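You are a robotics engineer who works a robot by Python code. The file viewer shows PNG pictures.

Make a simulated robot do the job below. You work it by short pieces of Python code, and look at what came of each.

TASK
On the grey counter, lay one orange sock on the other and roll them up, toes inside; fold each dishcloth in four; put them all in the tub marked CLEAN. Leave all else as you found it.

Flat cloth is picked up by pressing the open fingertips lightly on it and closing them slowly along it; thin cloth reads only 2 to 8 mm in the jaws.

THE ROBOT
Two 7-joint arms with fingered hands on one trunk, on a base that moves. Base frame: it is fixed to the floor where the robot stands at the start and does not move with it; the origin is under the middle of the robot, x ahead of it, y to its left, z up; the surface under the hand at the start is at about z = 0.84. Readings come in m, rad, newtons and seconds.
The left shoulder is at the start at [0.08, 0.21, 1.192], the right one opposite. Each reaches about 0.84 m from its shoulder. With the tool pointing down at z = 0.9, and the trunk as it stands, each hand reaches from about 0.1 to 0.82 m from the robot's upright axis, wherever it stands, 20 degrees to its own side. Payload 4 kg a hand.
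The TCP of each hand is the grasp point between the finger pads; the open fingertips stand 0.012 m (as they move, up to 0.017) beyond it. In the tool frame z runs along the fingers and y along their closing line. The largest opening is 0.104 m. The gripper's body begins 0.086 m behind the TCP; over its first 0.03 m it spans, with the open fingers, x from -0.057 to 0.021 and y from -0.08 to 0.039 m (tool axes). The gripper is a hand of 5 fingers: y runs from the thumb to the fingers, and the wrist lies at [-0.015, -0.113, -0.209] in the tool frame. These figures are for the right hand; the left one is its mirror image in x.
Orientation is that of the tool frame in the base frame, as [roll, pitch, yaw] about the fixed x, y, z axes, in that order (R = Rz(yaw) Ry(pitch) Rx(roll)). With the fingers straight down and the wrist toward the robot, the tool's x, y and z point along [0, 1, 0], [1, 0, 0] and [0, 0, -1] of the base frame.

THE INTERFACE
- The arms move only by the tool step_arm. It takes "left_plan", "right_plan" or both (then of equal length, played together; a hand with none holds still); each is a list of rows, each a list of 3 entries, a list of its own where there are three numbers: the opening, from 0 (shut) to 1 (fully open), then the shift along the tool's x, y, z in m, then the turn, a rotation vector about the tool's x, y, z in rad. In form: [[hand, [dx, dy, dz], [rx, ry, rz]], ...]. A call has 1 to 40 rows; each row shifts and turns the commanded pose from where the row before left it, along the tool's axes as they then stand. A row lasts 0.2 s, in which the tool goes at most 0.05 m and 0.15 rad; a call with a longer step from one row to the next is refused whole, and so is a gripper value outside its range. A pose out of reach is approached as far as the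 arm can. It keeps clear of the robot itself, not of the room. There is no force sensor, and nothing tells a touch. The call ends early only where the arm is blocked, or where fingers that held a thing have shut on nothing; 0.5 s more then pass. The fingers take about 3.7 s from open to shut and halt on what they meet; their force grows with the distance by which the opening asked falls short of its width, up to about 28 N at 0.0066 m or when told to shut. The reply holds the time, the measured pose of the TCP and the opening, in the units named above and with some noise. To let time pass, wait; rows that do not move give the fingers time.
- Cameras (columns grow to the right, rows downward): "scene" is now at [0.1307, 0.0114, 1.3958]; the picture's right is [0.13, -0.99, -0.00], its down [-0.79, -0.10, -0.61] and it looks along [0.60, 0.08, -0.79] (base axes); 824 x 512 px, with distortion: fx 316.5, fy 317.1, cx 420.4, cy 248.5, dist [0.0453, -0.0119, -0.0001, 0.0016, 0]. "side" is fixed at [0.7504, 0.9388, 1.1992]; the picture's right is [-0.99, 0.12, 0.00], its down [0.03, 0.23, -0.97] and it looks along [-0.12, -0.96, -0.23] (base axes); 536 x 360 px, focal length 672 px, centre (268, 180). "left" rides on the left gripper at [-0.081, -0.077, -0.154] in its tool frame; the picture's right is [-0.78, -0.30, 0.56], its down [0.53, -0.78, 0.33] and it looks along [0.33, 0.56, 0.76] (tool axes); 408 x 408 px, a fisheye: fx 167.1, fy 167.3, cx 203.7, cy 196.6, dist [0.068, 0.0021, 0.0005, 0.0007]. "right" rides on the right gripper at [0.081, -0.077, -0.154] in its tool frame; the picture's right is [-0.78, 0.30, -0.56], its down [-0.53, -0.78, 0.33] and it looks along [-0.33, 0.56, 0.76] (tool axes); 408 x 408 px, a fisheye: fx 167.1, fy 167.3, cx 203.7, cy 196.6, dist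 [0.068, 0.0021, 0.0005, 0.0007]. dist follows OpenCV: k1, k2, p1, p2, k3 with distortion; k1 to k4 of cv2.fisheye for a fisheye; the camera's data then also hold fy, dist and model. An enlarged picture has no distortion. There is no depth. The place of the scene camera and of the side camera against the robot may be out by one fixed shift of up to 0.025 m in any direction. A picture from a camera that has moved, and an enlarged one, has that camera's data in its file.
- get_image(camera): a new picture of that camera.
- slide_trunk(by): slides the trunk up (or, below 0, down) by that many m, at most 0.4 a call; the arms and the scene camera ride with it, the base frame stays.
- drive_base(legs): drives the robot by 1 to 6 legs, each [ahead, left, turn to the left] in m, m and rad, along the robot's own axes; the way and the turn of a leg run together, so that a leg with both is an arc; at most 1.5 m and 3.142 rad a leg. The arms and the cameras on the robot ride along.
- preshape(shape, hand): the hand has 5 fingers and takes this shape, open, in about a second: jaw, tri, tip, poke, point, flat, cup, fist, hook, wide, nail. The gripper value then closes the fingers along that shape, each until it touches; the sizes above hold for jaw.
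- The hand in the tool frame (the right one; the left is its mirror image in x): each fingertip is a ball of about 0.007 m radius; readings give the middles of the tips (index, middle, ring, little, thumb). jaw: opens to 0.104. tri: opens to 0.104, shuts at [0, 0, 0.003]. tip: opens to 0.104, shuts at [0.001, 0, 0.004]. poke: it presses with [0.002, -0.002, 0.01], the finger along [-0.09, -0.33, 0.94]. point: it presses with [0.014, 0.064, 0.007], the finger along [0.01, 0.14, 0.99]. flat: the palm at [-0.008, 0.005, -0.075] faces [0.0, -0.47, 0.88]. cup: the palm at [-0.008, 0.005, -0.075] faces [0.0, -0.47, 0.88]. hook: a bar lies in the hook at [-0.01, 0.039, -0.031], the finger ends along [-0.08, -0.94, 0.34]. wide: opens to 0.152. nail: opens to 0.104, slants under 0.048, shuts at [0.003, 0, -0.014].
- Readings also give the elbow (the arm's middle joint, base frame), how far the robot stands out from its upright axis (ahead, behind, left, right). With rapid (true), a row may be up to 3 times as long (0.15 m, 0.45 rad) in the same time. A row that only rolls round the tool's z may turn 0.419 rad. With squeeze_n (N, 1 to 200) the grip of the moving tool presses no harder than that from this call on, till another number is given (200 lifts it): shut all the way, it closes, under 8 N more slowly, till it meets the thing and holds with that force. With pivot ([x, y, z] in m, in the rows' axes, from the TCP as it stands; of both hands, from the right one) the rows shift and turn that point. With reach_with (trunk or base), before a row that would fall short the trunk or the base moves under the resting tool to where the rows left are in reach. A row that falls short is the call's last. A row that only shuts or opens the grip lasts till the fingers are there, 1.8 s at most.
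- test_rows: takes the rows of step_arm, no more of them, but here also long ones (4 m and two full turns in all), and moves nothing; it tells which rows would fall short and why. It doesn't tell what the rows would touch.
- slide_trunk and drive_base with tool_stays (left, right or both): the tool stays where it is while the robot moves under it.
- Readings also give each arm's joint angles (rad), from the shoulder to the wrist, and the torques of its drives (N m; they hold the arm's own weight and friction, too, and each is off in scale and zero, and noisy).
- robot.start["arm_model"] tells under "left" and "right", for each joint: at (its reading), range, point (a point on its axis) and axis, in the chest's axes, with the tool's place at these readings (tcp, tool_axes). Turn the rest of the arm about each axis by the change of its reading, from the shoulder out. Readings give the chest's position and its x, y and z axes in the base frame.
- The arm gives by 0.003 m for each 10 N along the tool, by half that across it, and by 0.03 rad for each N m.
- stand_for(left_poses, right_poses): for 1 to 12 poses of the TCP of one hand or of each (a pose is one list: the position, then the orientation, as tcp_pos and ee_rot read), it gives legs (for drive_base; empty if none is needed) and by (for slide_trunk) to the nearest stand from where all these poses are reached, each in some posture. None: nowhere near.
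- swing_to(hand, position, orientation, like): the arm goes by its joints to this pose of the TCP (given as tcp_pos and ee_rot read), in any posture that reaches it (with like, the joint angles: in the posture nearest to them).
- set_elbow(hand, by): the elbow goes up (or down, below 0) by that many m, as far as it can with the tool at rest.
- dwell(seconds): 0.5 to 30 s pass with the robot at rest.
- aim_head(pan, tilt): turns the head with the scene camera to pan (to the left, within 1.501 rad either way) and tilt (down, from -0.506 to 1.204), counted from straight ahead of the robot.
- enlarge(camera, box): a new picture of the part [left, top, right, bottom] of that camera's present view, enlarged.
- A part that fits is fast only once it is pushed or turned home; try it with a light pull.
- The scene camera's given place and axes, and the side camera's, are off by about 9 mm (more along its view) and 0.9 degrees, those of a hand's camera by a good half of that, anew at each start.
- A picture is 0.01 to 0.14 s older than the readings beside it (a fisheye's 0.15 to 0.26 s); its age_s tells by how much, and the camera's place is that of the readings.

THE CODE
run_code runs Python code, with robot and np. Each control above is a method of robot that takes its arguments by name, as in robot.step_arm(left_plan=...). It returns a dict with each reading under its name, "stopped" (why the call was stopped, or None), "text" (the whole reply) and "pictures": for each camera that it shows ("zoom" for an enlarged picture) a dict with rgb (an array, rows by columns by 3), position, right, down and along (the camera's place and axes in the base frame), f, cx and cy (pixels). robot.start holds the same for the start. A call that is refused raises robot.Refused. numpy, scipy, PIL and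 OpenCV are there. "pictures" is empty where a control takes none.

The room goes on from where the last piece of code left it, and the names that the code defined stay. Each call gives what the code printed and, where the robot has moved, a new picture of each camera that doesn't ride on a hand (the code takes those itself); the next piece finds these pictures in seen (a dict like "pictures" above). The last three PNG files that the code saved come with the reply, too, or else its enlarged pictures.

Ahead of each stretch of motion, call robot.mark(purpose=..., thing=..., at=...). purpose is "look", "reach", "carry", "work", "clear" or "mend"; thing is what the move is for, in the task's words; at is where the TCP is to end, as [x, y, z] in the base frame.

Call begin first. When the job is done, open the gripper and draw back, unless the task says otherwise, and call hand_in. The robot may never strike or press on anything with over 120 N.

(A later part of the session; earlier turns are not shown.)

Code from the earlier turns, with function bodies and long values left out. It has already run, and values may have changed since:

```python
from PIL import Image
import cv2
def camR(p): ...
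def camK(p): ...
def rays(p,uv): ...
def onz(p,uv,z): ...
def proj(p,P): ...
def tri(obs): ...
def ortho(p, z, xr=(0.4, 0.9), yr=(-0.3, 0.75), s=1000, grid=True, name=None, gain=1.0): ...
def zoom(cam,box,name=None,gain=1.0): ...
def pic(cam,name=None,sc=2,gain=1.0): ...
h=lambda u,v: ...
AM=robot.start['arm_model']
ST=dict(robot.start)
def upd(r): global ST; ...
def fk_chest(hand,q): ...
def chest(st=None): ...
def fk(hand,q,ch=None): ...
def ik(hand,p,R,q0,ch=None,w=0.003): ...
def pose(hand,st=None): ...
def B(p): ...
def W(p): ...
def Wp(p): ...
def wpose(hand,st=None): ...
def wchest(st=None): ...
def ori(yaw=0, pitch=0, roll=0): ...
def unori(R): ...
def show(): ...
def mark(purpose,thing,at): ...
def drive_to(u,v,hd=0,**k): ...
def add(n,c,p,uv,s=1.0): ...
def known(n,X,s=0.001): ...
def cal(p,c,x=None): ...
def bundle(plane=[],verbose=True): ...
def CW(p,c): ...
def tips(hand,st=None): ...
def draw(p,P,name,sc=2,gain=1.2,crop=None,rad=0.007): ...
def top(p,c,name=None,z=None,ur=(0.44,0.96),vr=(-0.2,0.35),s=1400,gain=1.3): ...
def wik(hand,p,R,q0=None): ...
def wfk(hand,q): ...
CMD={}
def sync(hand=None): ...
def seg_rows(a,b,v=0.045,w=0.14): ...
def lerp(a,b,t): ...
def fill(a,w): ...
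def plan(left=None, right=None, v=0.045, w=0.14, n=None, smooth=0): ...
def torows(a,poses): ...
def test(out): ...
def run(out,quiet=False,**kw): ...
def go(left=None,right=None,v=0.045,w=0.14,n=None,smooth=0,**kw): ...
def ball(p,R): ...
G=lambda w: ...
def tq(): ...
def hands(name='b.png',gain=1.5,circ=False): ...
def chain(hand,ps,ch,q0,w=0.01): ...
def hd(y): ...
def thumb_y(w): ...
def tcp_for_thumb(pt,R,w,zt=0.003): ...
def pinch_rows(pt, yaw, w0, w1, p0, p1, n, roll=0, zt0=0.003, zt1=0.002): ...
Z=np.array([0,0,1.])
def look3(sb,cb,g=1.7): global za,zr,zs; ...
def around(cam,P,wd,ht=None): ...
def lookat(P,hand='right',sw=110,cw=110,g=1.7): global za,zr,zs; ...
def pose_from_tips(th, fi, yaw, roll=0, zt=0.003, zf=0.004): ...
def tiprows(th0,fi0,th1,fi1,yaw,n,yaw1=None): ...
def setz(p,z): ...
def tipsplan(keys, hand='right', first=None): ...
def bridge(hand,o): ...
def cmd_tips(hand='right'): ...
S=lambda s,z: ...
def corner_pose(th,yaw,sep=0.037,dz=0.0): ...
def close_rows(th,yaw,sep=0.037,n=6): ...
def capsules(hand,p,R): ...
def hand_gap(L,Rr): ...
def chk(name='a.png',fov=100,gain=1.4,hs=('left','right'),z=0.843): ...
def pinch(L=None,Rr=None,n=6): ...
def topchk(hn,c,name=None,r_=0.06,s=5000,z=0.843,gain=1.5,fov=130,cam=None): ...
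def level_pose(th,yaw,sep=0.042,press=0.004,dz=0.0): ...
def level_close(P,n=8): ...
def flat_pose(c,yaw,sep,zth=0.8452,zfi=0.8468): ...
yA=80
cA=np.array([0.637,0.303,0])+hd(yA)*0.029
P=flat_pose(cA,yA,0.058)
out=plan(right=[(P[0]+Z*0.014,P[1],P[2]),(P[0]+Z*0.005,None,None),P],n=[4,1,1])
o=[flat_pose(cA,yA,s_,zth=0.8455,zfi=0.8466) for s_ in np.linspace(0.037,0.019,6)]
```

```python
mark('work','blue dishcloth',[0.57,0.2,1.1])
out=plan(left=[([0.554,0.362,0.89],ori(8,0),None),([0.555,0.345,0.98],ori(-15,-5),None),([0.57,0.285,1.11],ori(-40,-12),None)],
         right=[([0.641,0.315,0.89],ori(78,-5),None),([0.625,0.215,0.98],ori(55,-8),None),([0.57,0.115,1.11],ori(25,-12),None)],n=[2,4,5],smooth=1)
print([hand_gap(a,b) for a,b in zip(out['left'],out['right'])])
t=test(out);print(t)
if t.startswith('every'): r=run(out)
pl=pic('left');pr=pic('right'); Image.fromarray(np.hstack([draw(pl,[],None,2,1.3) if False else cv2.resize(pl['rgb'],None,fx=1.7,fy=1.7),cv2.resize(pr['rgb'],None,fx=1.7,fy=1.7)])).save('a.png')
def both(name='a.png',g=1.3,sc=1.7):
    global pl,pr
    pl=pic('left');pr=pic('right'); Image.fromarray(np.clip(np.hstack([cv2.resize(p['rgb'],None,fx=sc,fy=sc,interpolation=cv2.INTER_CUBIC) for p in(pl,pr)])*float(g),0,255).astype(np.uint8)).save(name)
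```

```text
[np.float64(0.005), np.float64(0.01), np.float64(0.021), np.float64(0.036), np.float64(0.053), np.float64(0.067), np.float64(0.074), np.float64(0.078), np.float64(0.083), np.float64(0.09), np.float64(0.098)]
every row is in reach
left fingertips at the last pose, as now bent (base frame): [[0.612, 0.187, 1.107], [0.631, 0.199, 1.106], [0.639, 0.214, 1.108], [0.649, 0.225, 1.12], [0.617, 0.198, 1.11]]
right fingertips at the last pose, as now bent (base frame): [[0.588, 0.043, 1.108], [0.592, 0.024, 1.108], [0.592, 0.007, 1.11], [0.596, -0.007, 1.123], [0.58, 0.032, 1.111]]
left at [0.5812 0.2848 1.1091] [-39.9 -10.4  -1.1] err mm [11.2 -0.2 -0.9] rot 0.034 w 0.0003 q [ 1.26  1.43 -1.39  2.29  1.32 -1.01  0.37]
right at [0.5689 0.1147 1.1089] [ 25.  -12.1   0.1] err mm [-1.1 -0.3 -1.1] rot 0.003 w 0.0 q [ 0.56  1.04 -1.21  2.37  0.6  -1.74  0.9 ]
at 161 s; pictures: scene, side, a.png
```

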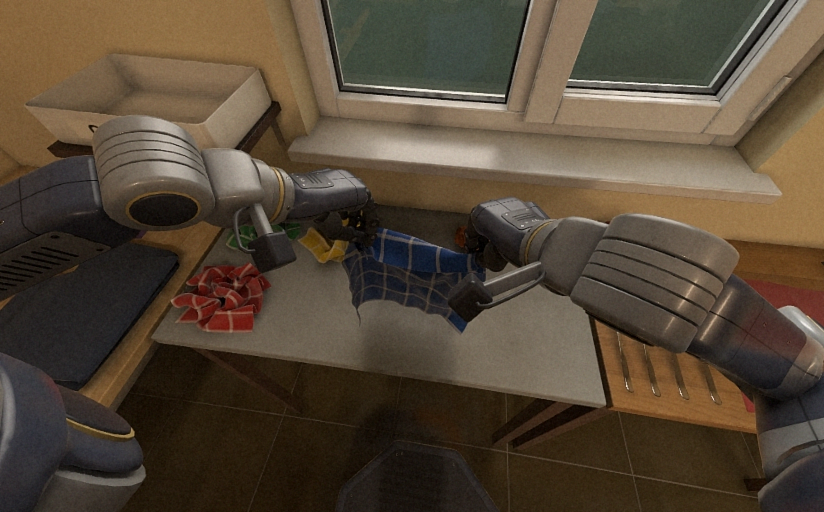

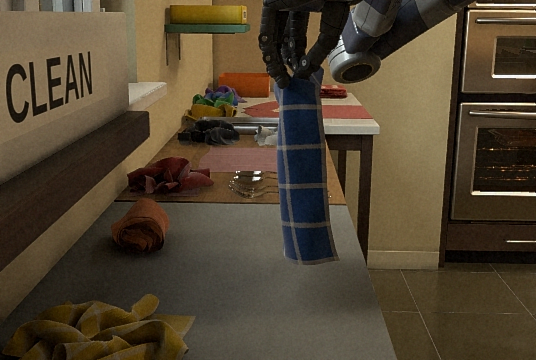

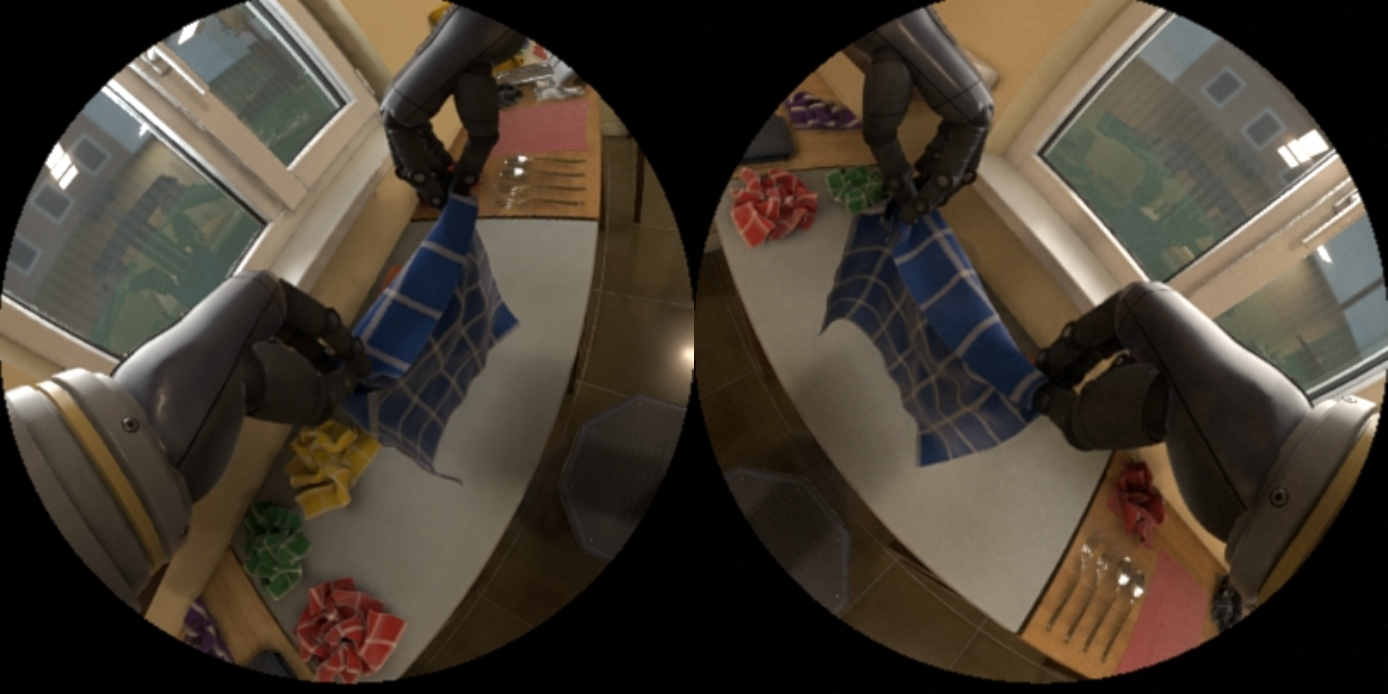

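```python
rgs=np.array(AM['right']['range'])
def best_ik(hand,p,R,ch,seeds=None):
    res=[]
    for q0 in seeds or [[1.2,0.6,-1.6,1.8,0.6,-1,0.3],[1.4,0.9,-2.2,2.0,0.2,-0.6,0.6],[0.5,0.9,-1.2,1.2,0.5,-1.2,0.5]]:
        q,e=ik(hand,np.array(p,float),R,q0,ch,w=0.002)
        res.append((e,q,min((q-rgs[:,0]).min(),(rgs[:,1]-q).min())))
    res.sort(key=lambda x:(x[0]>0.002,-x[2])); return res[0]
for bu,cz in[(0.03,1.27),(0.07,1.27),(0.10,1.27),(0.07,1.35),(0.10,1.35),(0.13,1.35),(0.13,1.42)]:
    ch=(np.array([bu,0,cz]),np.eye(3)); s_='%.2f %.2f'%(bu,cz)
    for p,R in[([0.475,-0.13,0.847],ori(12,-20)),([0.75,-0.13,0.865],ori(12,5)),([0.75,-0.13,0.865],ori(12,25)),([0.74,-0.09,1.1],ori(25,-12))]:
        e,q,m=best_ik('right',p,R,ch); s_+=' | e%.3f m%.2f'%(e,m)+(str(q.round(1)) if p[0]<0.5 else '')
    print(s_)
```

```text
0.03 1.27 | e0.000 m0.73[ 0.4 -0.3 -0.4  1.8  0.2 -0.6 -0.4] | e0.000 m0.29 | e0.046 m0.01 | e0.000 m0.90
0.07 1.27 | e0.000 m0.64[ 0.3 -0.5 -0.3  1.9  0.3 -0.5 -0.4] | e0.000 m0.68 | e0.016 m0.01 | e0.000 m0.87
0.10 1.27 | e0.000 m0.59[ 0.1 -0.6 -0.2  2.   0.2 -0.5 -0.4] | e0.000 m0.88 | e0.000 m0.23 | e0.000 m0.89
0.07 1.35 | e0.000 m0.02[ 1.2  0.8 -2.5  1.6 -0.8 -0.8  1.9] | e0.000 m0.36 | e0.037 m0.01 | e0.000 m1.04
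0.10 1.35 | e0.021 m0.01[ 1.4  0.7 -2.6  1.7 -0.7 -0.8  1.7] | e0.000 m0.63 | e0.015 m0.01 | e0.000 m1.05
0.13 1.35 | e0.045 m0.01[ 1.3  0.8 -2.6  1.7 -0.6 -0.8  1.6] | e0.000 m0.83 | e0.000 m0.22 | e0.000 m1.01
0.13 1.42 | e0.048 m0.01[ 1.3  0.6 -2.6  1.4 -0.9 -0.7  1.9] | e0.000 m0.52 | e0.020 m0.01 | e0.000 m1.13
at 161 s; pictures: none, as the robot has not moved
```

```python
h17=lambda u,v,o=0:((u-o+.5)/1.7-.5,(v+.5)/1.7-.5)
def tri2(ul,ur): return tri([(CW(pl,'left'),h17(*ul)),(CW(pr,'right'),h17(*ur,694))])
print(tri2((519,322),(919,466)),tri2((462,483),(821,335)))
zl=zoom('left',[170,90,330,300],'a.png',1.5); zr=zoom('right',[50,90,250,290],'b.png',1.5)
```

```text
(array([0.5444, 0.1186, 0.9178]), [0.0043, 0.0043]) (array([0.5488, 0.3243, 0.8751]), [0.001, 0.001])
at 164 s; pictures: a.png, b.png
```

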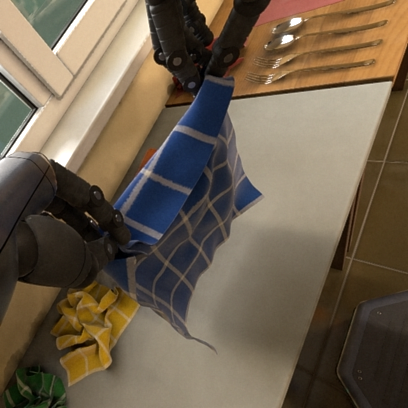

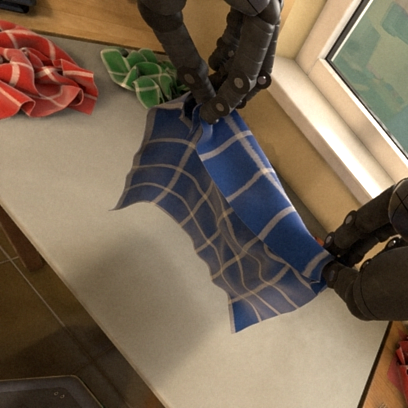

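```python
mark('work','blue dishcloth',[0.5,-0.03,0.86])
r=drive_to(0.075,0.015); sync(); show()
out=plan(left=[([0.70,0.06,1.115],ori(-40,-12),None),([0.765,0.058,1.095],None,None),([0.735,0.058,1.055],None,None)],
         right=[([0.70,-0.11,1.08],ori(25,-12),None),([0.77,-0.112,1.055],None,None),([0.745,-0.112,1.015],None,None)],n=[7,3,3],smooth=1)
t=test(out);print(t)
if t.startswith('every'): r=run(out)
both()
zs=zoom('side',[90,90,330,290],'b.png',1.6)
```

```text
left [0.4674 0.1446 1.1094] [-39.8 -10.5  -1. ] w 0.0003 q [ 1.26  1.43 -1.39  2.3   1.32 -1.01  0.38] elb [0.23 0.51 1.23]
right [ 0.4554 -0.0253  1.1092] [ 25.1 -12.2   0. ] w 0.0 q [ 0.56  1.04 -1.21  2.37  0.6  -1.74  0.9 ] elb [ 0.36 -0.34  1.12]
base [0.078 0.017] 0.002 chest z 1.2721 t 166.1 stopped None
every row is in reach
left fingertips at the last pose, as now bent (base frame): [[0.732, -0.058, 1.052], [0.752, -0.047, 1.052], [0.76, -0.031, 1.054], [0.77, -0.02, 1.067], [0.739, -0.048, 1.056]]
right fingertips at the last pose, as now bent (base frame): [[0.732, -0.207, 1.012], [0.735, -0.225, 1.012], [0.731, -0.244, 1.015], [0.736, -0.258, 1.028], [0.723, -0.218, 1.016]]
left at [0.7363 0.0594 1.0542] [-40.2 -11.7   0. ] err mm [ 1.3  1.4 -0.8] rot 0.006 w 0.0003 q [ 0.47  1.38 -1.41  1.2   1.33 -0.79  0.  ]
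right at [ 0.7462 -0.1104  1.0149] [ 25.1 -12.1   0.1] err mm [ 1.2  1.6 -0.1] rot 0.003 w 0.0 q [ 0.56  1.06 -1.11  1.28  0.86 -0.95  0.09]
at 171 s; pictures: scene, side, a.png, b.png
```

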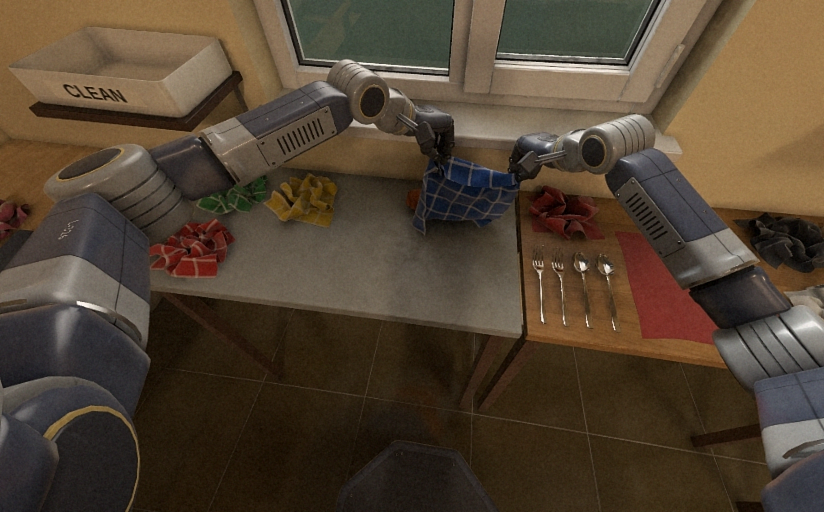

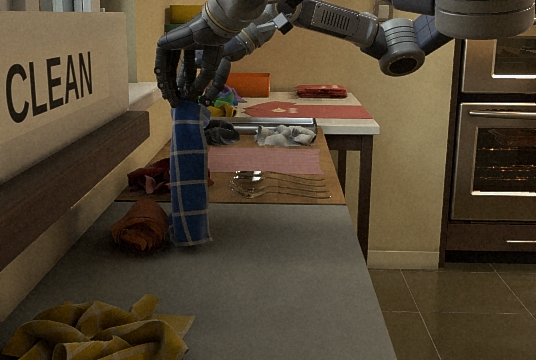

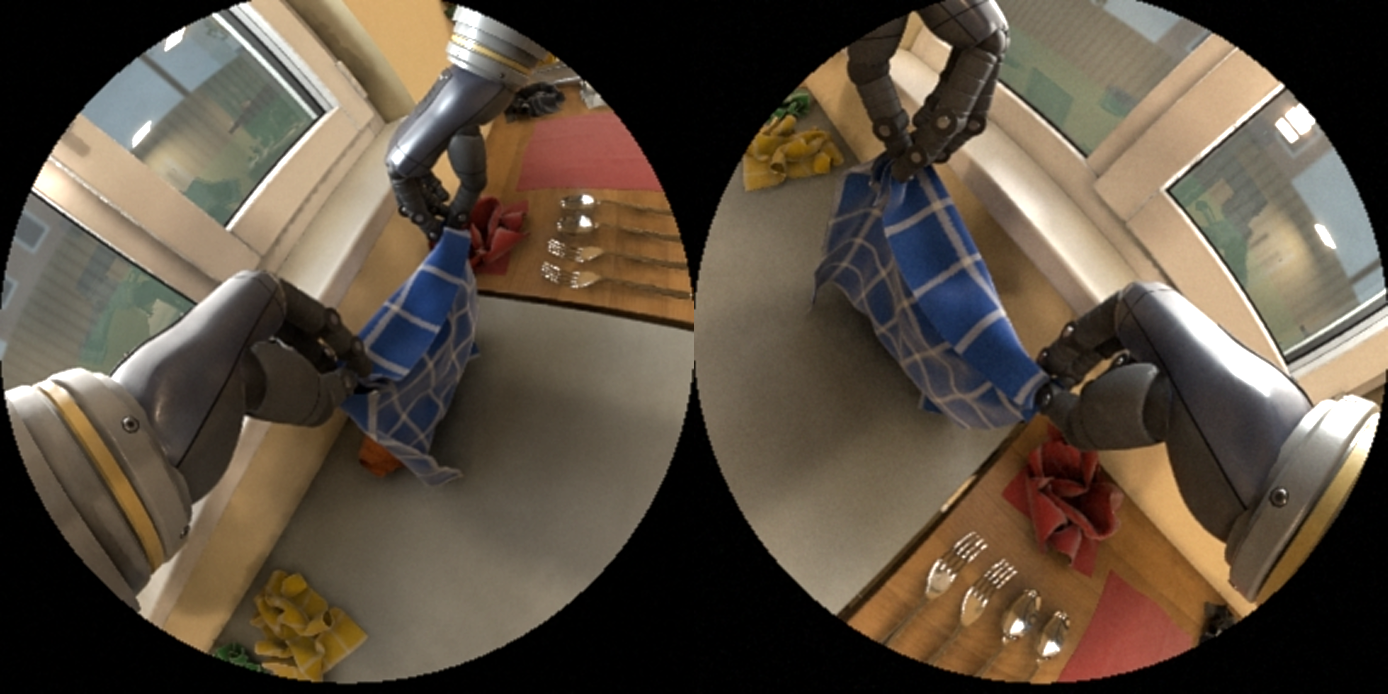

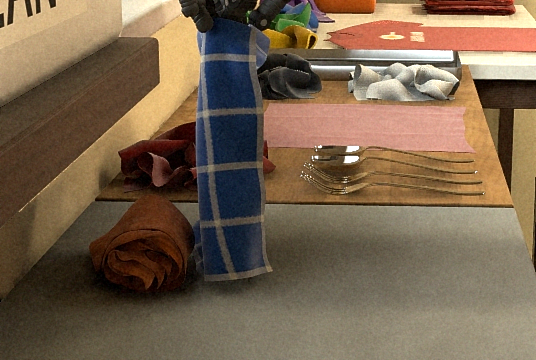

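```python
out=plan(left=[([0.715,0.058,1.055],ori(-97,-8),None),([0.665,0.058,1.015],ori(-100,-5),None)],
         right=[([0.725,-0.112,1.012],ori(14,-10),None),([0.685,-0.112,0.975],ori(10,-8),None)],n=[7,3],smooth=1)
t=test(out);print(t)
if t.startswith('every'): r=run(out)
both()
zs=zoom('side',[90,110,350,300],'b.png',1.6)
```

```text
every row is in reach
left fingertips at the last pose, as now bent (base frame): [[0.656, -0.038, 1.012], [0.676, -0.05, 1.011], [0.693, -0.049, 1.013], [0.707, -0.054, 1.026], [0.669, -0.04, 1.015]]
right fingertips at the last pose, as now bent (base frame): [[0.674, -0.201, 0.972], [0.673, -0.219, 0.972], [0.665, -0.236, 0.975], [0.667, -0.251, 0.988], [0.664, -0.209, 0.976]]
left at [0.6654 0.0588 1.0147] [-99.9  -5.   -0.3] err mm [ 0.4  0.8 -0.3] rot 0.005 w 0.0 q [ 0.26  1.33 -1.22  0.72  1.87 -1.45 -1.37]
right at [ 0.6867 -0.1108  0.9754] [10.2 -8.1  0.3] err mm [1.7 1.2 0.4] rot 0.007 w 0.0 q [ 0.62  0.9  -1.21  1.53  0.47 -1.13  0.54]
at 176 s; pictures: scene, side, a.png, b.png
```

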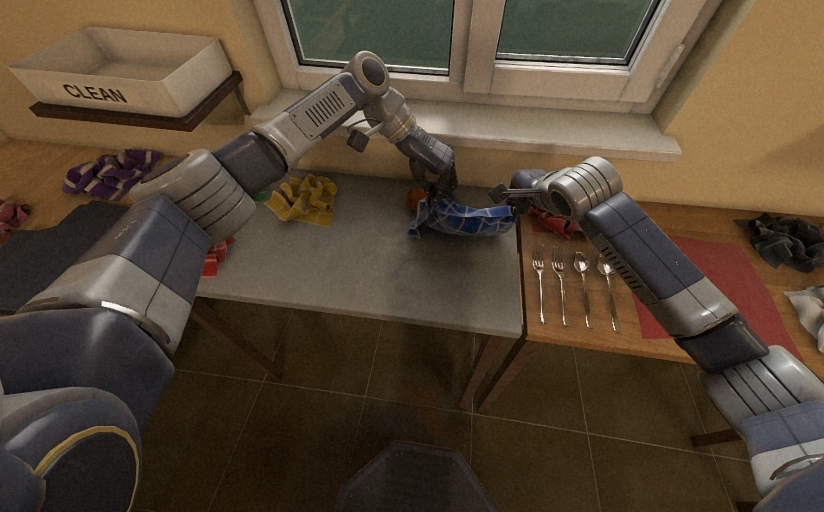

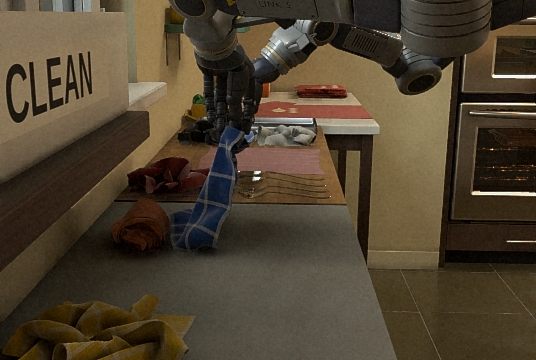

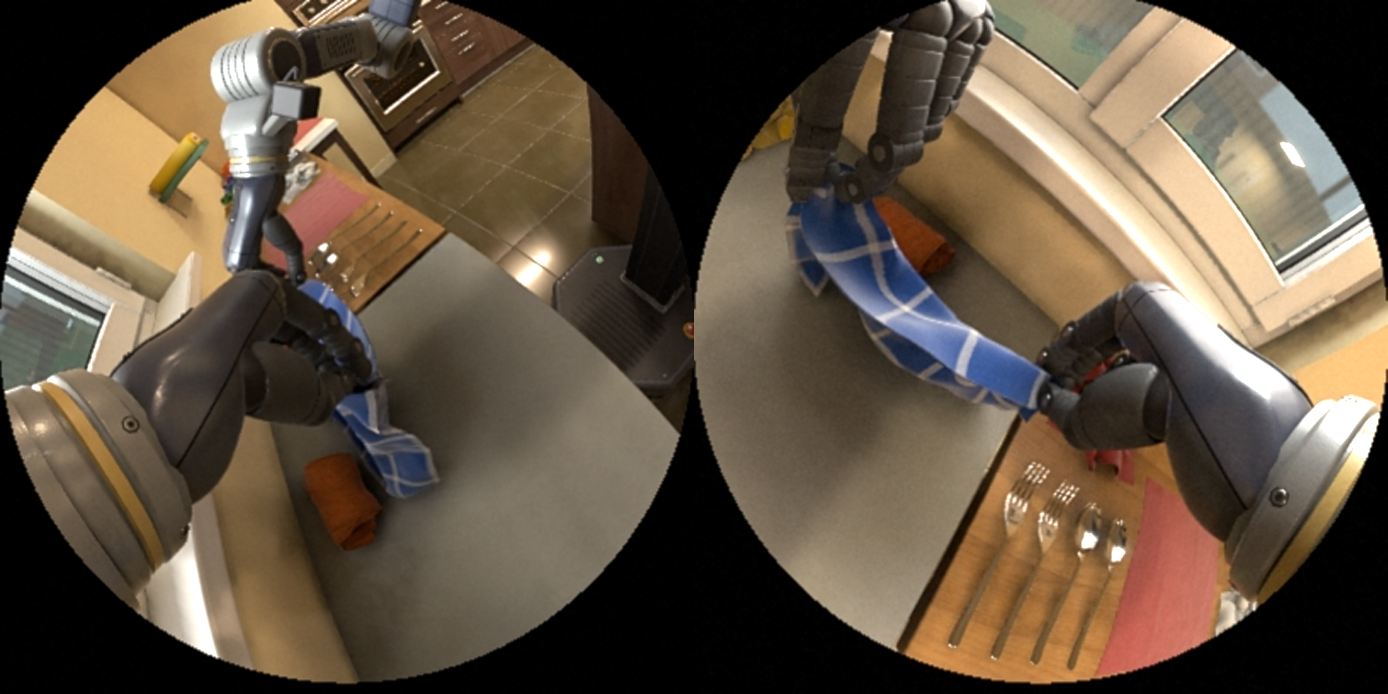

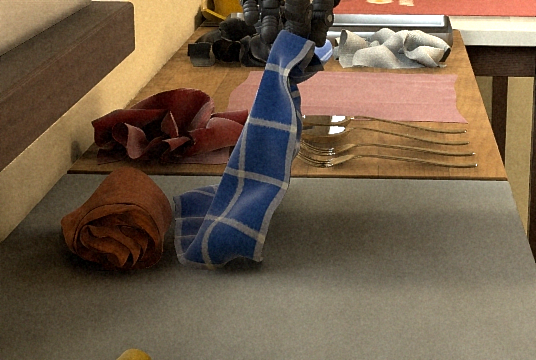

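```python
out=plan(left=[([0.59,0.065,0.955],None,None),([0.53,0.07,0.895],None,None),([0.505,0.07,0.866],None,None)],
         right=[([0.615,-0.115,0.925],None,None),([0.56,-0.117,0.88],ori(10,-4),None),([0.535,-0.117,0.862],ori(10,0),None)],n=[3,3,2],smooth=1)
t=test(out);print(t)
if t.startswith('every'): r=run(out)
both()
za=zoom('scene',[370,210,570,360],'b.png',1.5)
```

```text
every row is in reach
left fingertips at the last pose, as now bent (base frame): [[0.5, -0.002, 0.863], [0.52, -0.016, 0.861], [0.537, -0.013, 0.865], [0.551, -0.019, 0.878], [0.512, -0.006, 0.867]]
right fingertips at the last pose, as now bent (base frame): [[0.525, -0.184, 0.857], [0.522, -0.202, 0.857], [0.516, -0.22, 0.862], [0.519, -0.234, 0.874], [0.515, -0.193, 0.863]]
left at [0.505  0.0711 0.8658] [-99.9  -5.1  -0.3] err mm [ 0.   1.1 -0.2] rot 0.005 w 0.0 q [ 0.73  0.88 -1.53  1.38  1.58 -1.18 -1.25]
right at [ 0.5361 -0.1155  0.8623] [10.2 -0.1  0. ] err mm [1.1 1.5 0.3] rot 0.004 w 0.0 q [ 1.17  0.47 -1.7   1.82  0.18 -1.15  0.49]
at 178 s; pictures: scene, side, a.png, b.png
```

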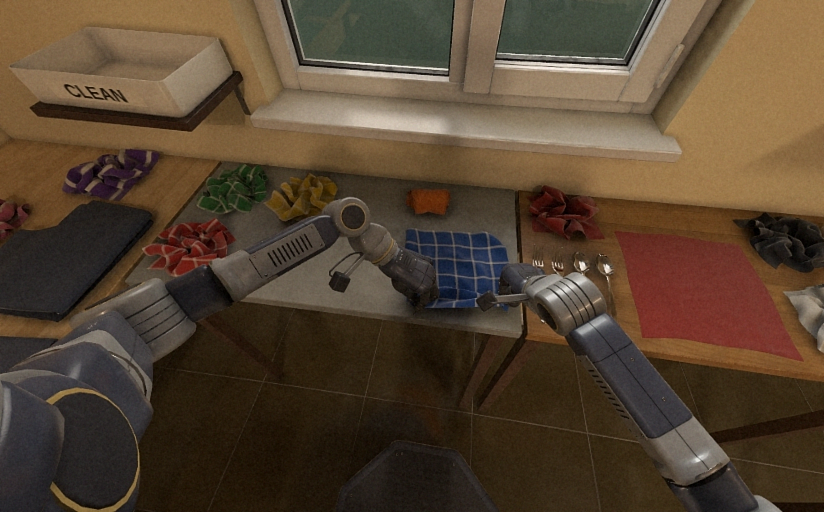

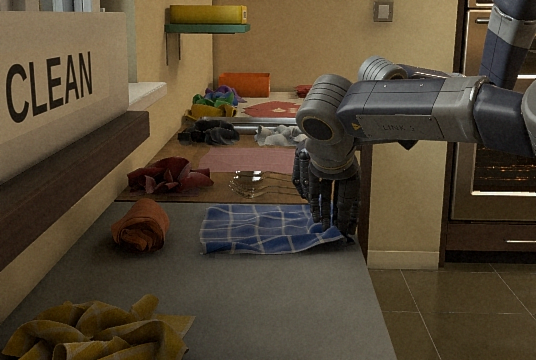

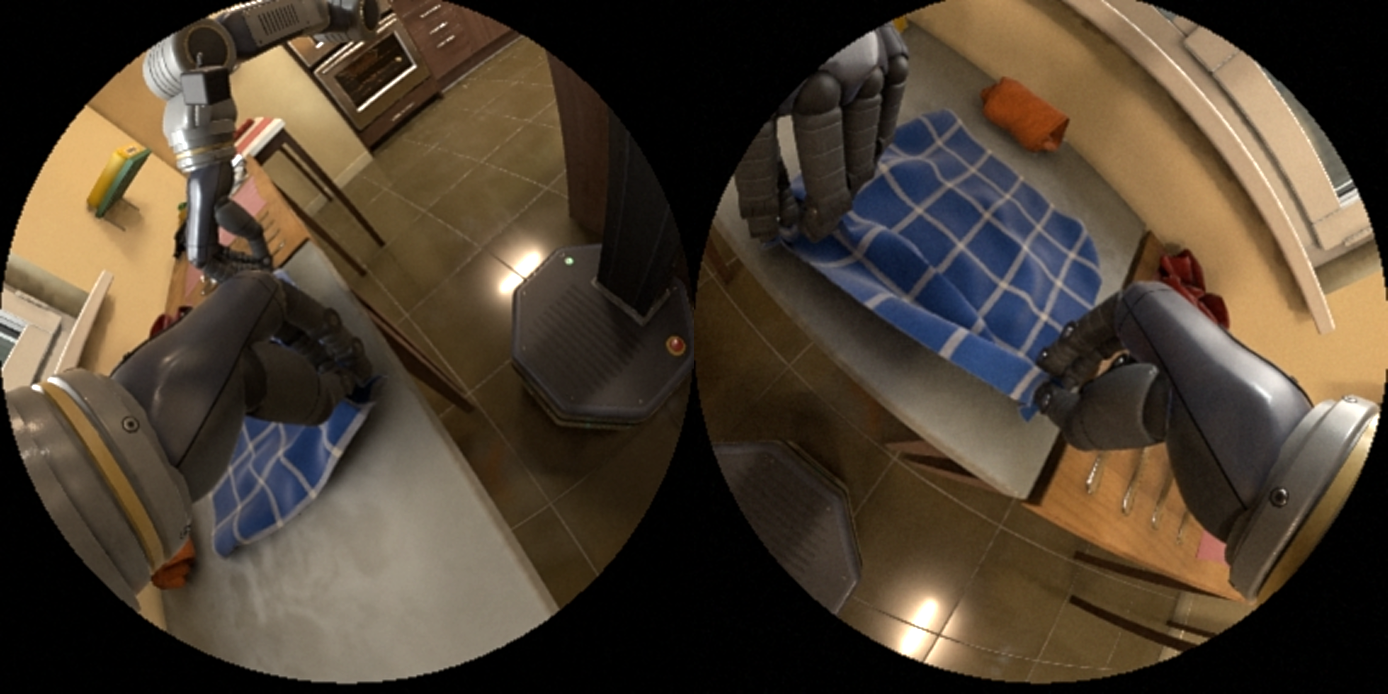

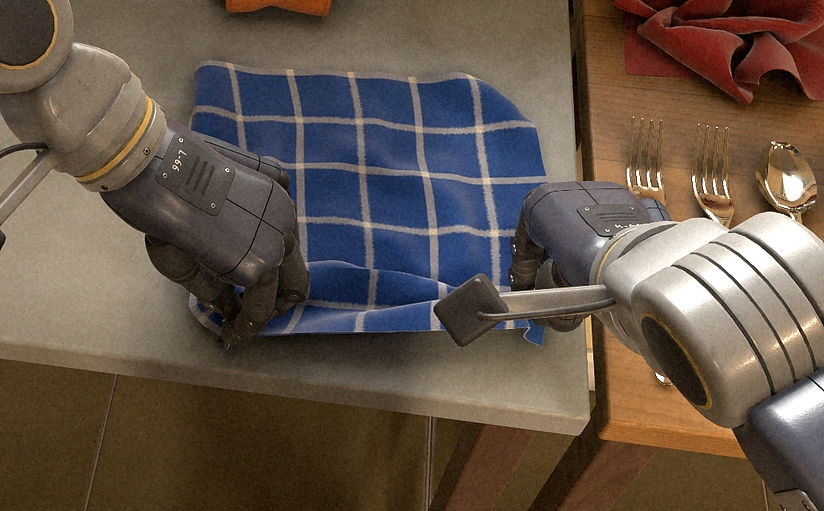

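```python
def unpinch(hand,sep,zth=0.8475,zfi=0.851,n=None,back=0.0):
    p,R,g=CMD[hand]; yaw=unori(R)[0]; d=hd(yaw); th,fi=cmd_tips(hand)
    k=[(th,fi,yaw,0),(setz(th-d*0.002,zth+0.002),setz(fi,zfi+0.002),yaw,2),(setz(fi-d*sep,zth),setz(fi+d*back,zfi),yaw,n or 10)]
    return bridge(hand,tipsplan(k))
def pad(out):
    N=max(len(o) for o in out.values())
    return {k:o+[o[-1]]*(N-len(o)) for k,o in out.items()}
mark('work','blue dishcloth',[0.5,0.1,0.85])
out=pad({'left':unpinch('left',0.075),'right':unpinch('right',0.055)})
r=run(out)
r=go(left=[(CMD['left'][0]+Z*0.025,None,None),([0.50,0.13,0.92],ori(-30,-10),G(0.04))],right=[(CMD['right'][0]+Z*0.025,None,None),([0.50,-0.125,0.92],ori(15,-10),G(0.04))],n=[2,8])
both()
za=zoom('scene',[370,210,570,360],'b.png',1.5)
```

```text
left at [0.5098 0.0986 0.8541] [-100.1   -3.2   -0.3] err mm [-0.2  0.1  1.3] rot 0.007 w 0.0589 q [ 0.77  0.89 -1.55  1.34  1.58 -1.2  -1.31]
right at [ 0.5166 -0.118   0.8547] [10.  -4.8  0.3] err mm [0.6 2.4 1.9] rot 0.005 w 0.0422 q [ 1.46  0.47 -2.    1.88  0.08 -1.01  0.55]
left at [0.5002 0.1317 0.9205] [-29.9  -9.9  -0.3] err mm [0.2 1.7 0.5] rot 0.005 w 0.0414 q [ 1.53  0.53 -1.92  2.05  0.47 -1.01  0.06]
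right at [ 0.5009 -0.1236  0.9203] [ 15.1 -10.1  -0.1] err mm [0.9 1.4 0.3] rot 0.003 w 0.0394 q [ 1.54  0.6  -2.03  2.11  0.18 -1.03  0.49]
at 184 s; pictures: scene, side, a.png, b.png
```

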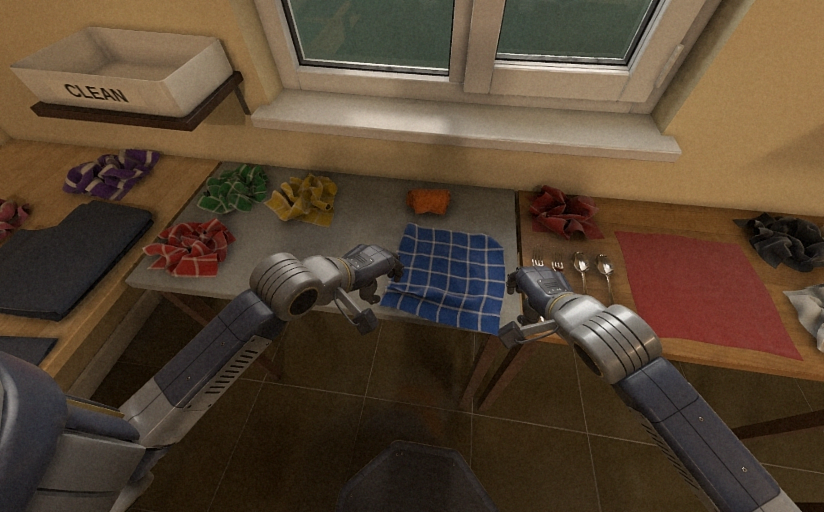

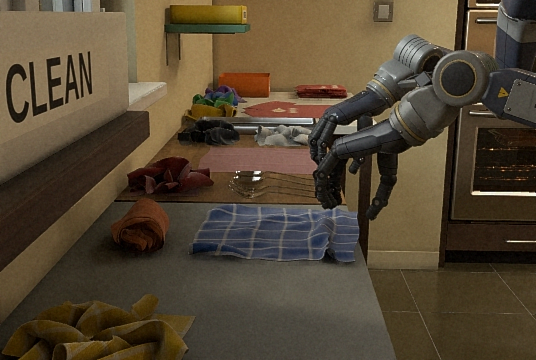

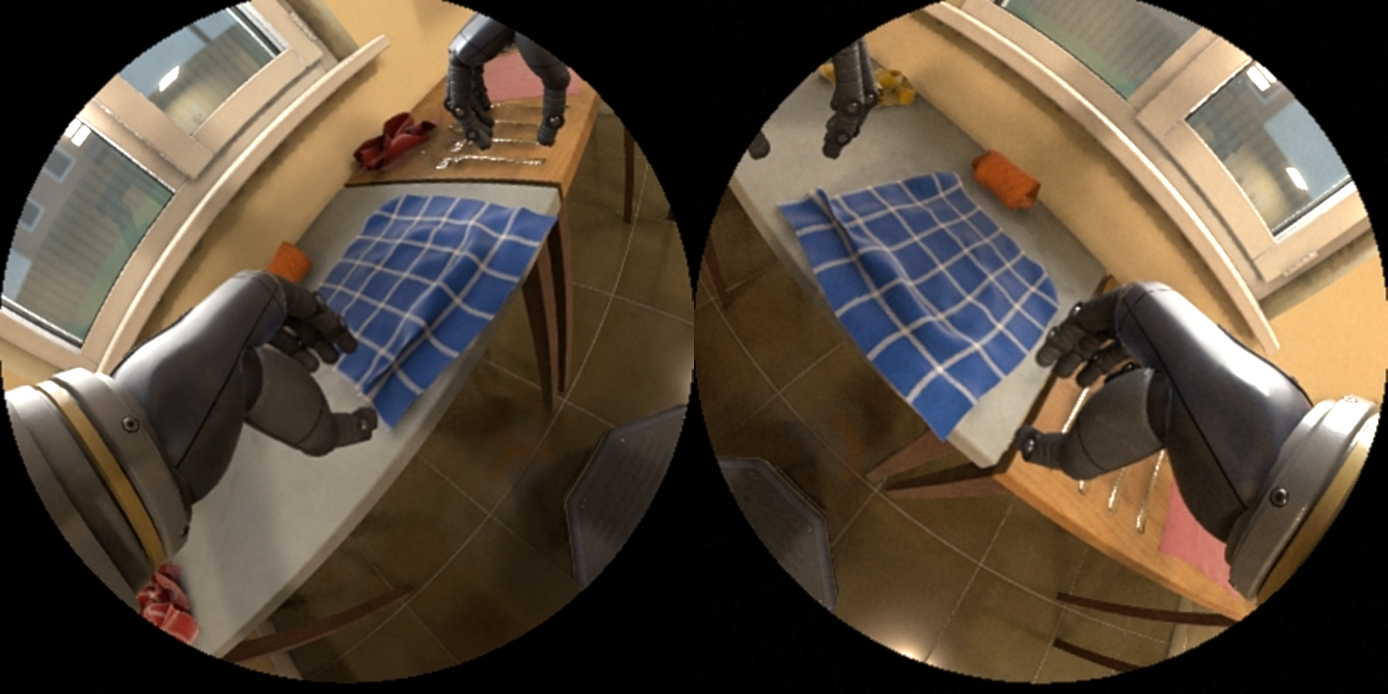

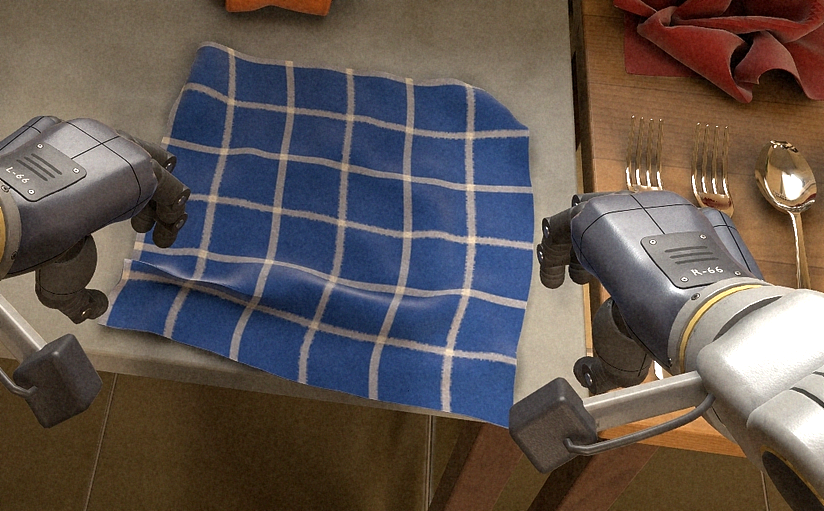

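```python
top(za,'scene','a.png',z=0.843,ur=(0.44,0.80),vr=(-0.17,0.22),s=2600);
Image.fromarray(np.hstack([topchk('left',[0.51,0.15,0],fov=170),topchk('right',[0.50,-0.10,0],fov=170)])).save('b.png')
```

```text
at 184 s; pictures: a.png, b.png
```

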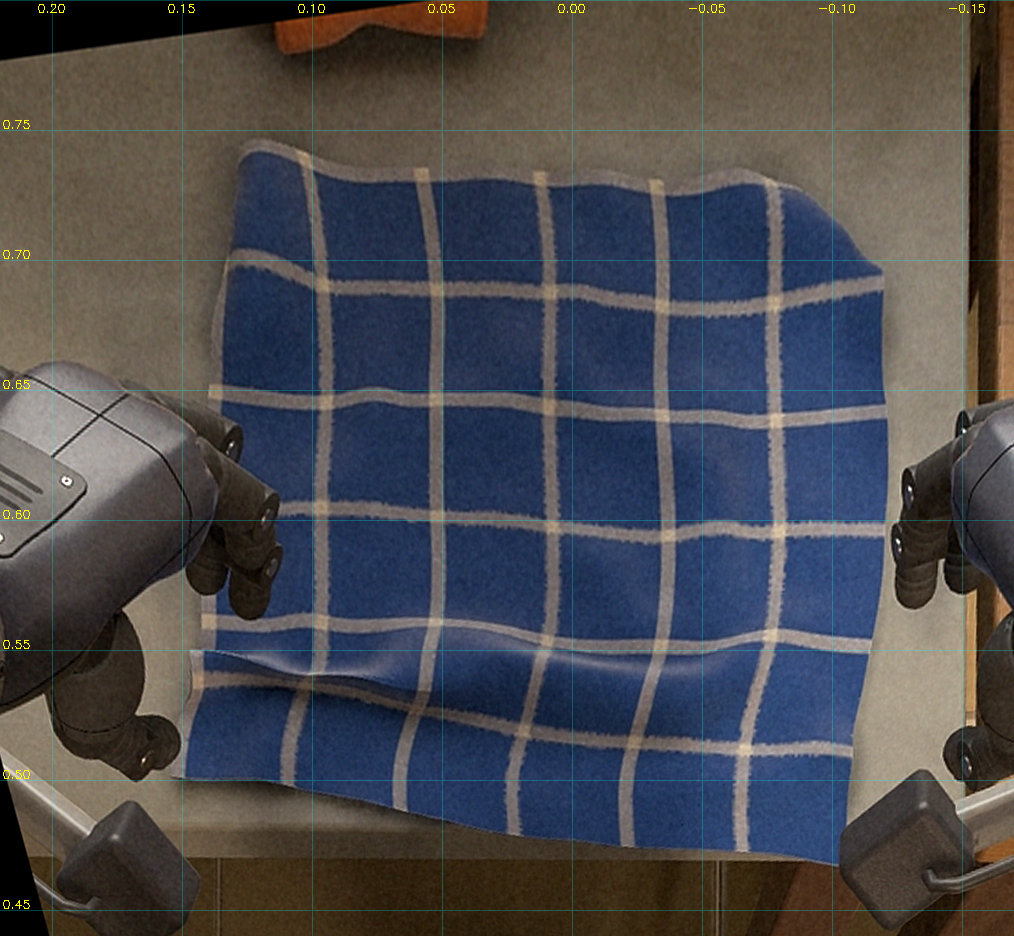

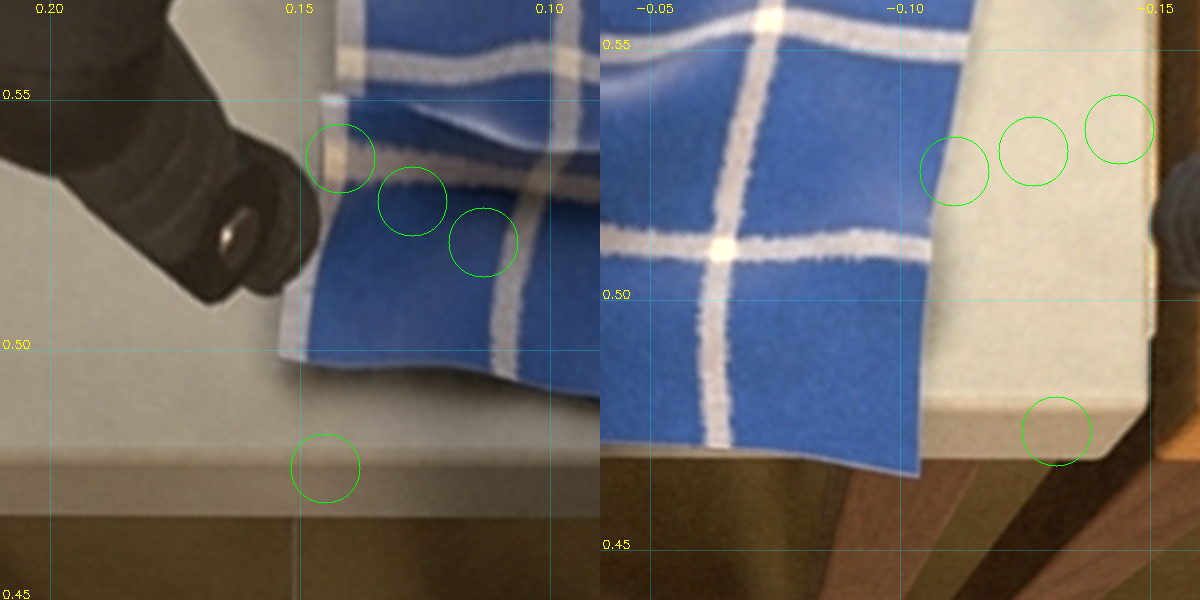

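```python
UE=0.480
def edge_keys(ue,v,yaw,depth=0.026):
    # ue: u of the cloth's near edge on the thumb line; v: lateral place at the counter's edge
    d=hd(yaw); L=lambda u,z: setz(np.array([UE,v,0])+d*(u-UE)/d[0],z)
    ut=min(ue-0.012,0.467); uf=max(ue+depth,0.492)
    k0=(L(ut,0.835),L(uf,0.8478),yaw,0)
    k1=(L(0.469,0.8385),L(min(uf,0.497),0.8475),yaw,6)
    k2=(L(0.4725,0.8435),L(0.4875,0.8485),yaw,3)
    return [k0,k1,k2]
def edge_rows(hand,ks):
    P=pose_from_tips(*ks[0][:3]); return P,tipsplan(ks)
kL=edge_keys(0.498,0.137,-6); kR=edge_keys(0.467,-0.088,6)
PL_,oL=edge_rows('left',kL); PR_,oR=edge_rows('right',kR)
print(PL_[0],unori(PL_[1]),PR_[0],unori(PR_[1]),hand_gap(PL_,PR_),hand_gap(oL[-1],oR[-1]))
mark('reach','blue dishcloth',PR_[0])
out=plan(left=[(PL_[0]+Z*0.025,PL_[1],PL_[2]),PL_],right=[(PR_[0]+Z*0.025,PR_[1],PR_[2]),PR_],n=[5,3],smooth=1)
o2=pad({'left':oL,'right':oR})
t=test({k:out[k]+o2[k] for k in out});print(t)
```

```text
[0.4952 0.1354 0.8449] [ -6.    -13.565   0.   ] [ 0.4733 -0.0887  0.8449] [  6.     -19.9425  -0.    ] 0.036 0.029
every row is in reach
left fingertips at the last pose, as now bent (base frame): [[0.519, 0.055, 0.855], [0.523, 0.072, 0.855], [0.527, 0.087, 0.859], [0.528, 0.104, 0.871], [0.471, 0.074, 0.836]]
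right fingertips at the last pose, as now bent (base frame): [[0.489, -0.15, 0.856], [0.489, -0.167, 0.856], [0.487, -0.184, 0.86], [0.484, -0.199, 0.871], [0.437, -0.154, 0.837]]
at 184 s; pictures: scene, side
```

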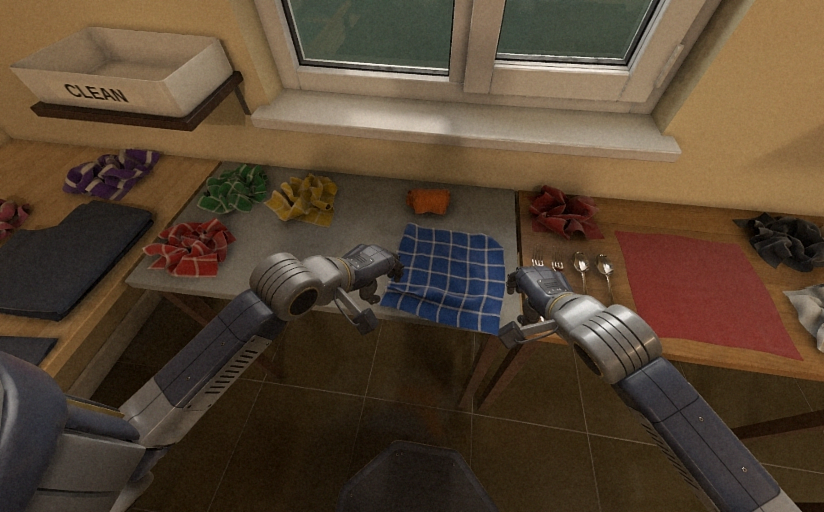

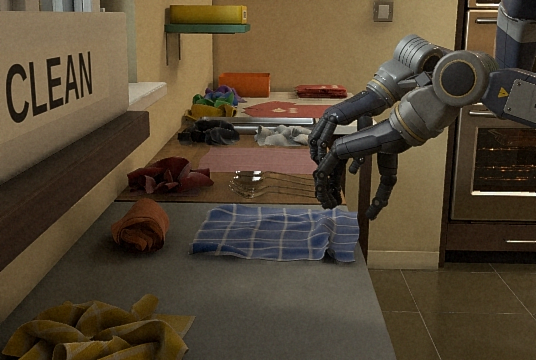

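```python
full={k:out[k]+o2[k]+[(o2[k][-1][0],o2[k][-1][1],0)] for k in out}
r=run(full)
for hn in('left','right'): print(hn,tips(hn)[[0,1,4]].round(4).tolist())
chk(z=None,fov=110)
zs=zoom('side',[290,190,400,280],'b.png',2)
```

```text
left at [0.479  0.138  0.8513] [ -6.2 -20.8   0.1] err mm [-0.2  0.9  1.9] rot 0.008 w 0.0 q [ 1.52  0.7  -2.52  1.94 -0.64 -0.92  1.41]
right at [ 0.4802 -0.087   0.8512] [  6.3 -21.4  -0.1] err mm [1.  1.1 1.8] rot 0.006 w 0.0003 q [ 1.49  0.64 -2.52  1.92 -0.66 -0.95  1.39]
left [[0.4793, 0.1323, 0.8484], [0.4794, 0.1505, 0.8487], [0.4714, 0.1387, 0.8458]]
right [[0.4884, -0.0783, 0.8488], [0.4905, -0.0956, 0.8503], [0.4829, -0.0864, 0.8535]]
at 189 s; pictures: scene, side, a.png, b.png
```

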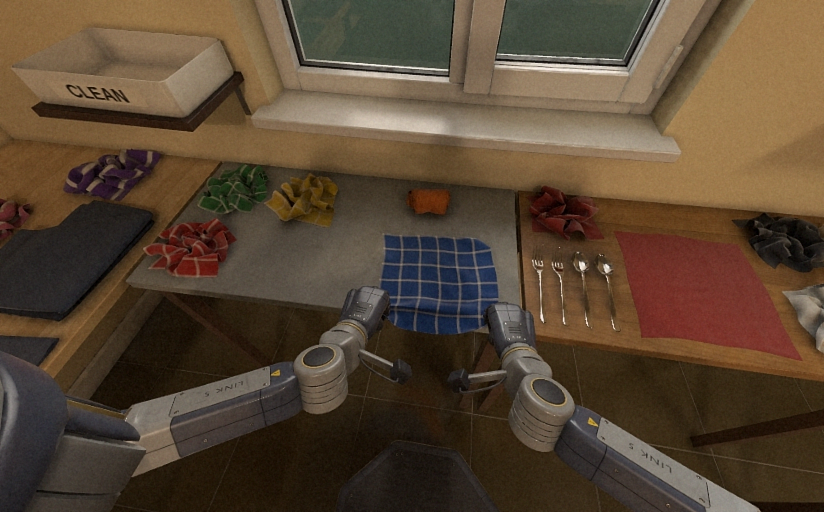

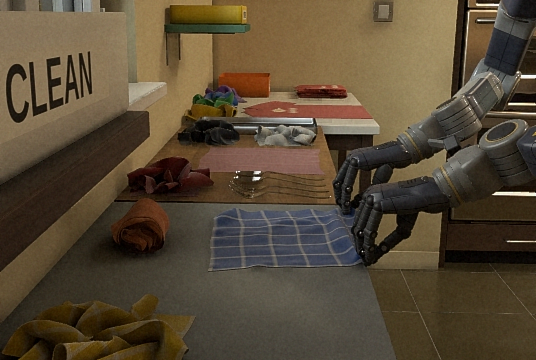

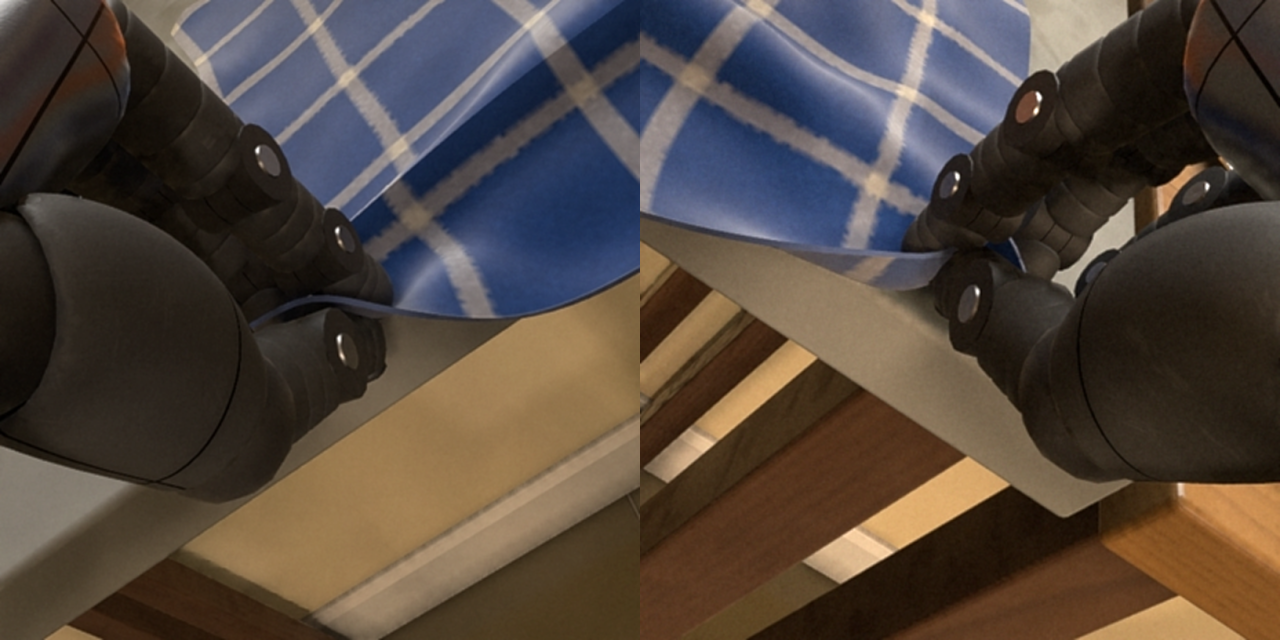

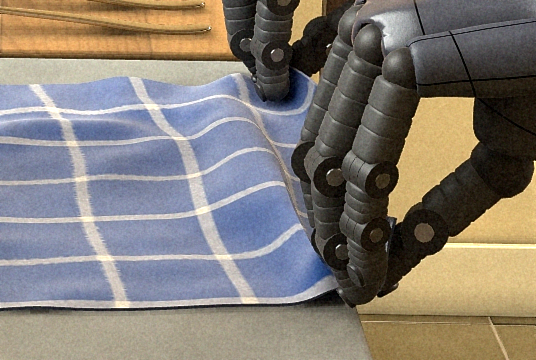

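```python
vL,vR=0.125,-0.100
mark('work','blue dishcloth',[0.45,0.01,1.0])
out=plan(left=[([0.485,0.134,0.89],ori(-8,-12),None),([0.49,vL,1.02],ori(-10,-2),None),([0.465,vL,1.095],ori(-10,0),None),([0.445,vL,1.07],ori(-10,0),None),([0.445,vL,0.99],ori(-10,0),None)],
         right=[([0.485,-0.09,0.89],ori(8,-12),None),([0.49,vR,1.02],ori(10,-2),None),([0.465,vR,1.095],ori(10,0),None),([0.445,vR,1.07],ori(10,0),None),([0.445,vR,0.99],ori(10,0),None)],n=[2,4,3,2,3],smooth=1)
t=test(out);print(t)
if t.startswith('every'):
    r=run(out); both(); zs=zoom('side',[250,80,500,360],'b.png',1.6)
```

```text
every row is in reach
left fingertips at the last pose, as now bent (base frame): [[0.458, 0.055, 0.987], [0.459, 0.07, 0.987], [0.468, 0.087, 0.989], [0.475, 0.101, 1.002], [0.451, 0.064, 0.988]]
right fingertips at the last pose, as now bent (base frame): [[0.435, -0.154, 0.985], [0.435, -0.174, 0.987], [0.429, -0.19, 0.989], [0.432, -0.205, 1.002], [0.431, -0.162, 0.991]]
left at [0.4454 0.1261 0.9904] [-10.1  -0.   -0.2] err mm [0.4 1.1 0.4] rot 0.004 w 0.0 q [ 0.96  0.99 -1.75  2.32  0.43 -1.55  1.09]
right at [ 0.4459 -0.099   0.9907] [10.1  0.3  0.1] err mm [0.9 1.  0.7] rot 0.006 w 0.0 q [ 1.    0.9  -1.72  2.32  0.41 -1.58  0.98]
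at 193 s; pictures: scene, side, a.png, b.png
```

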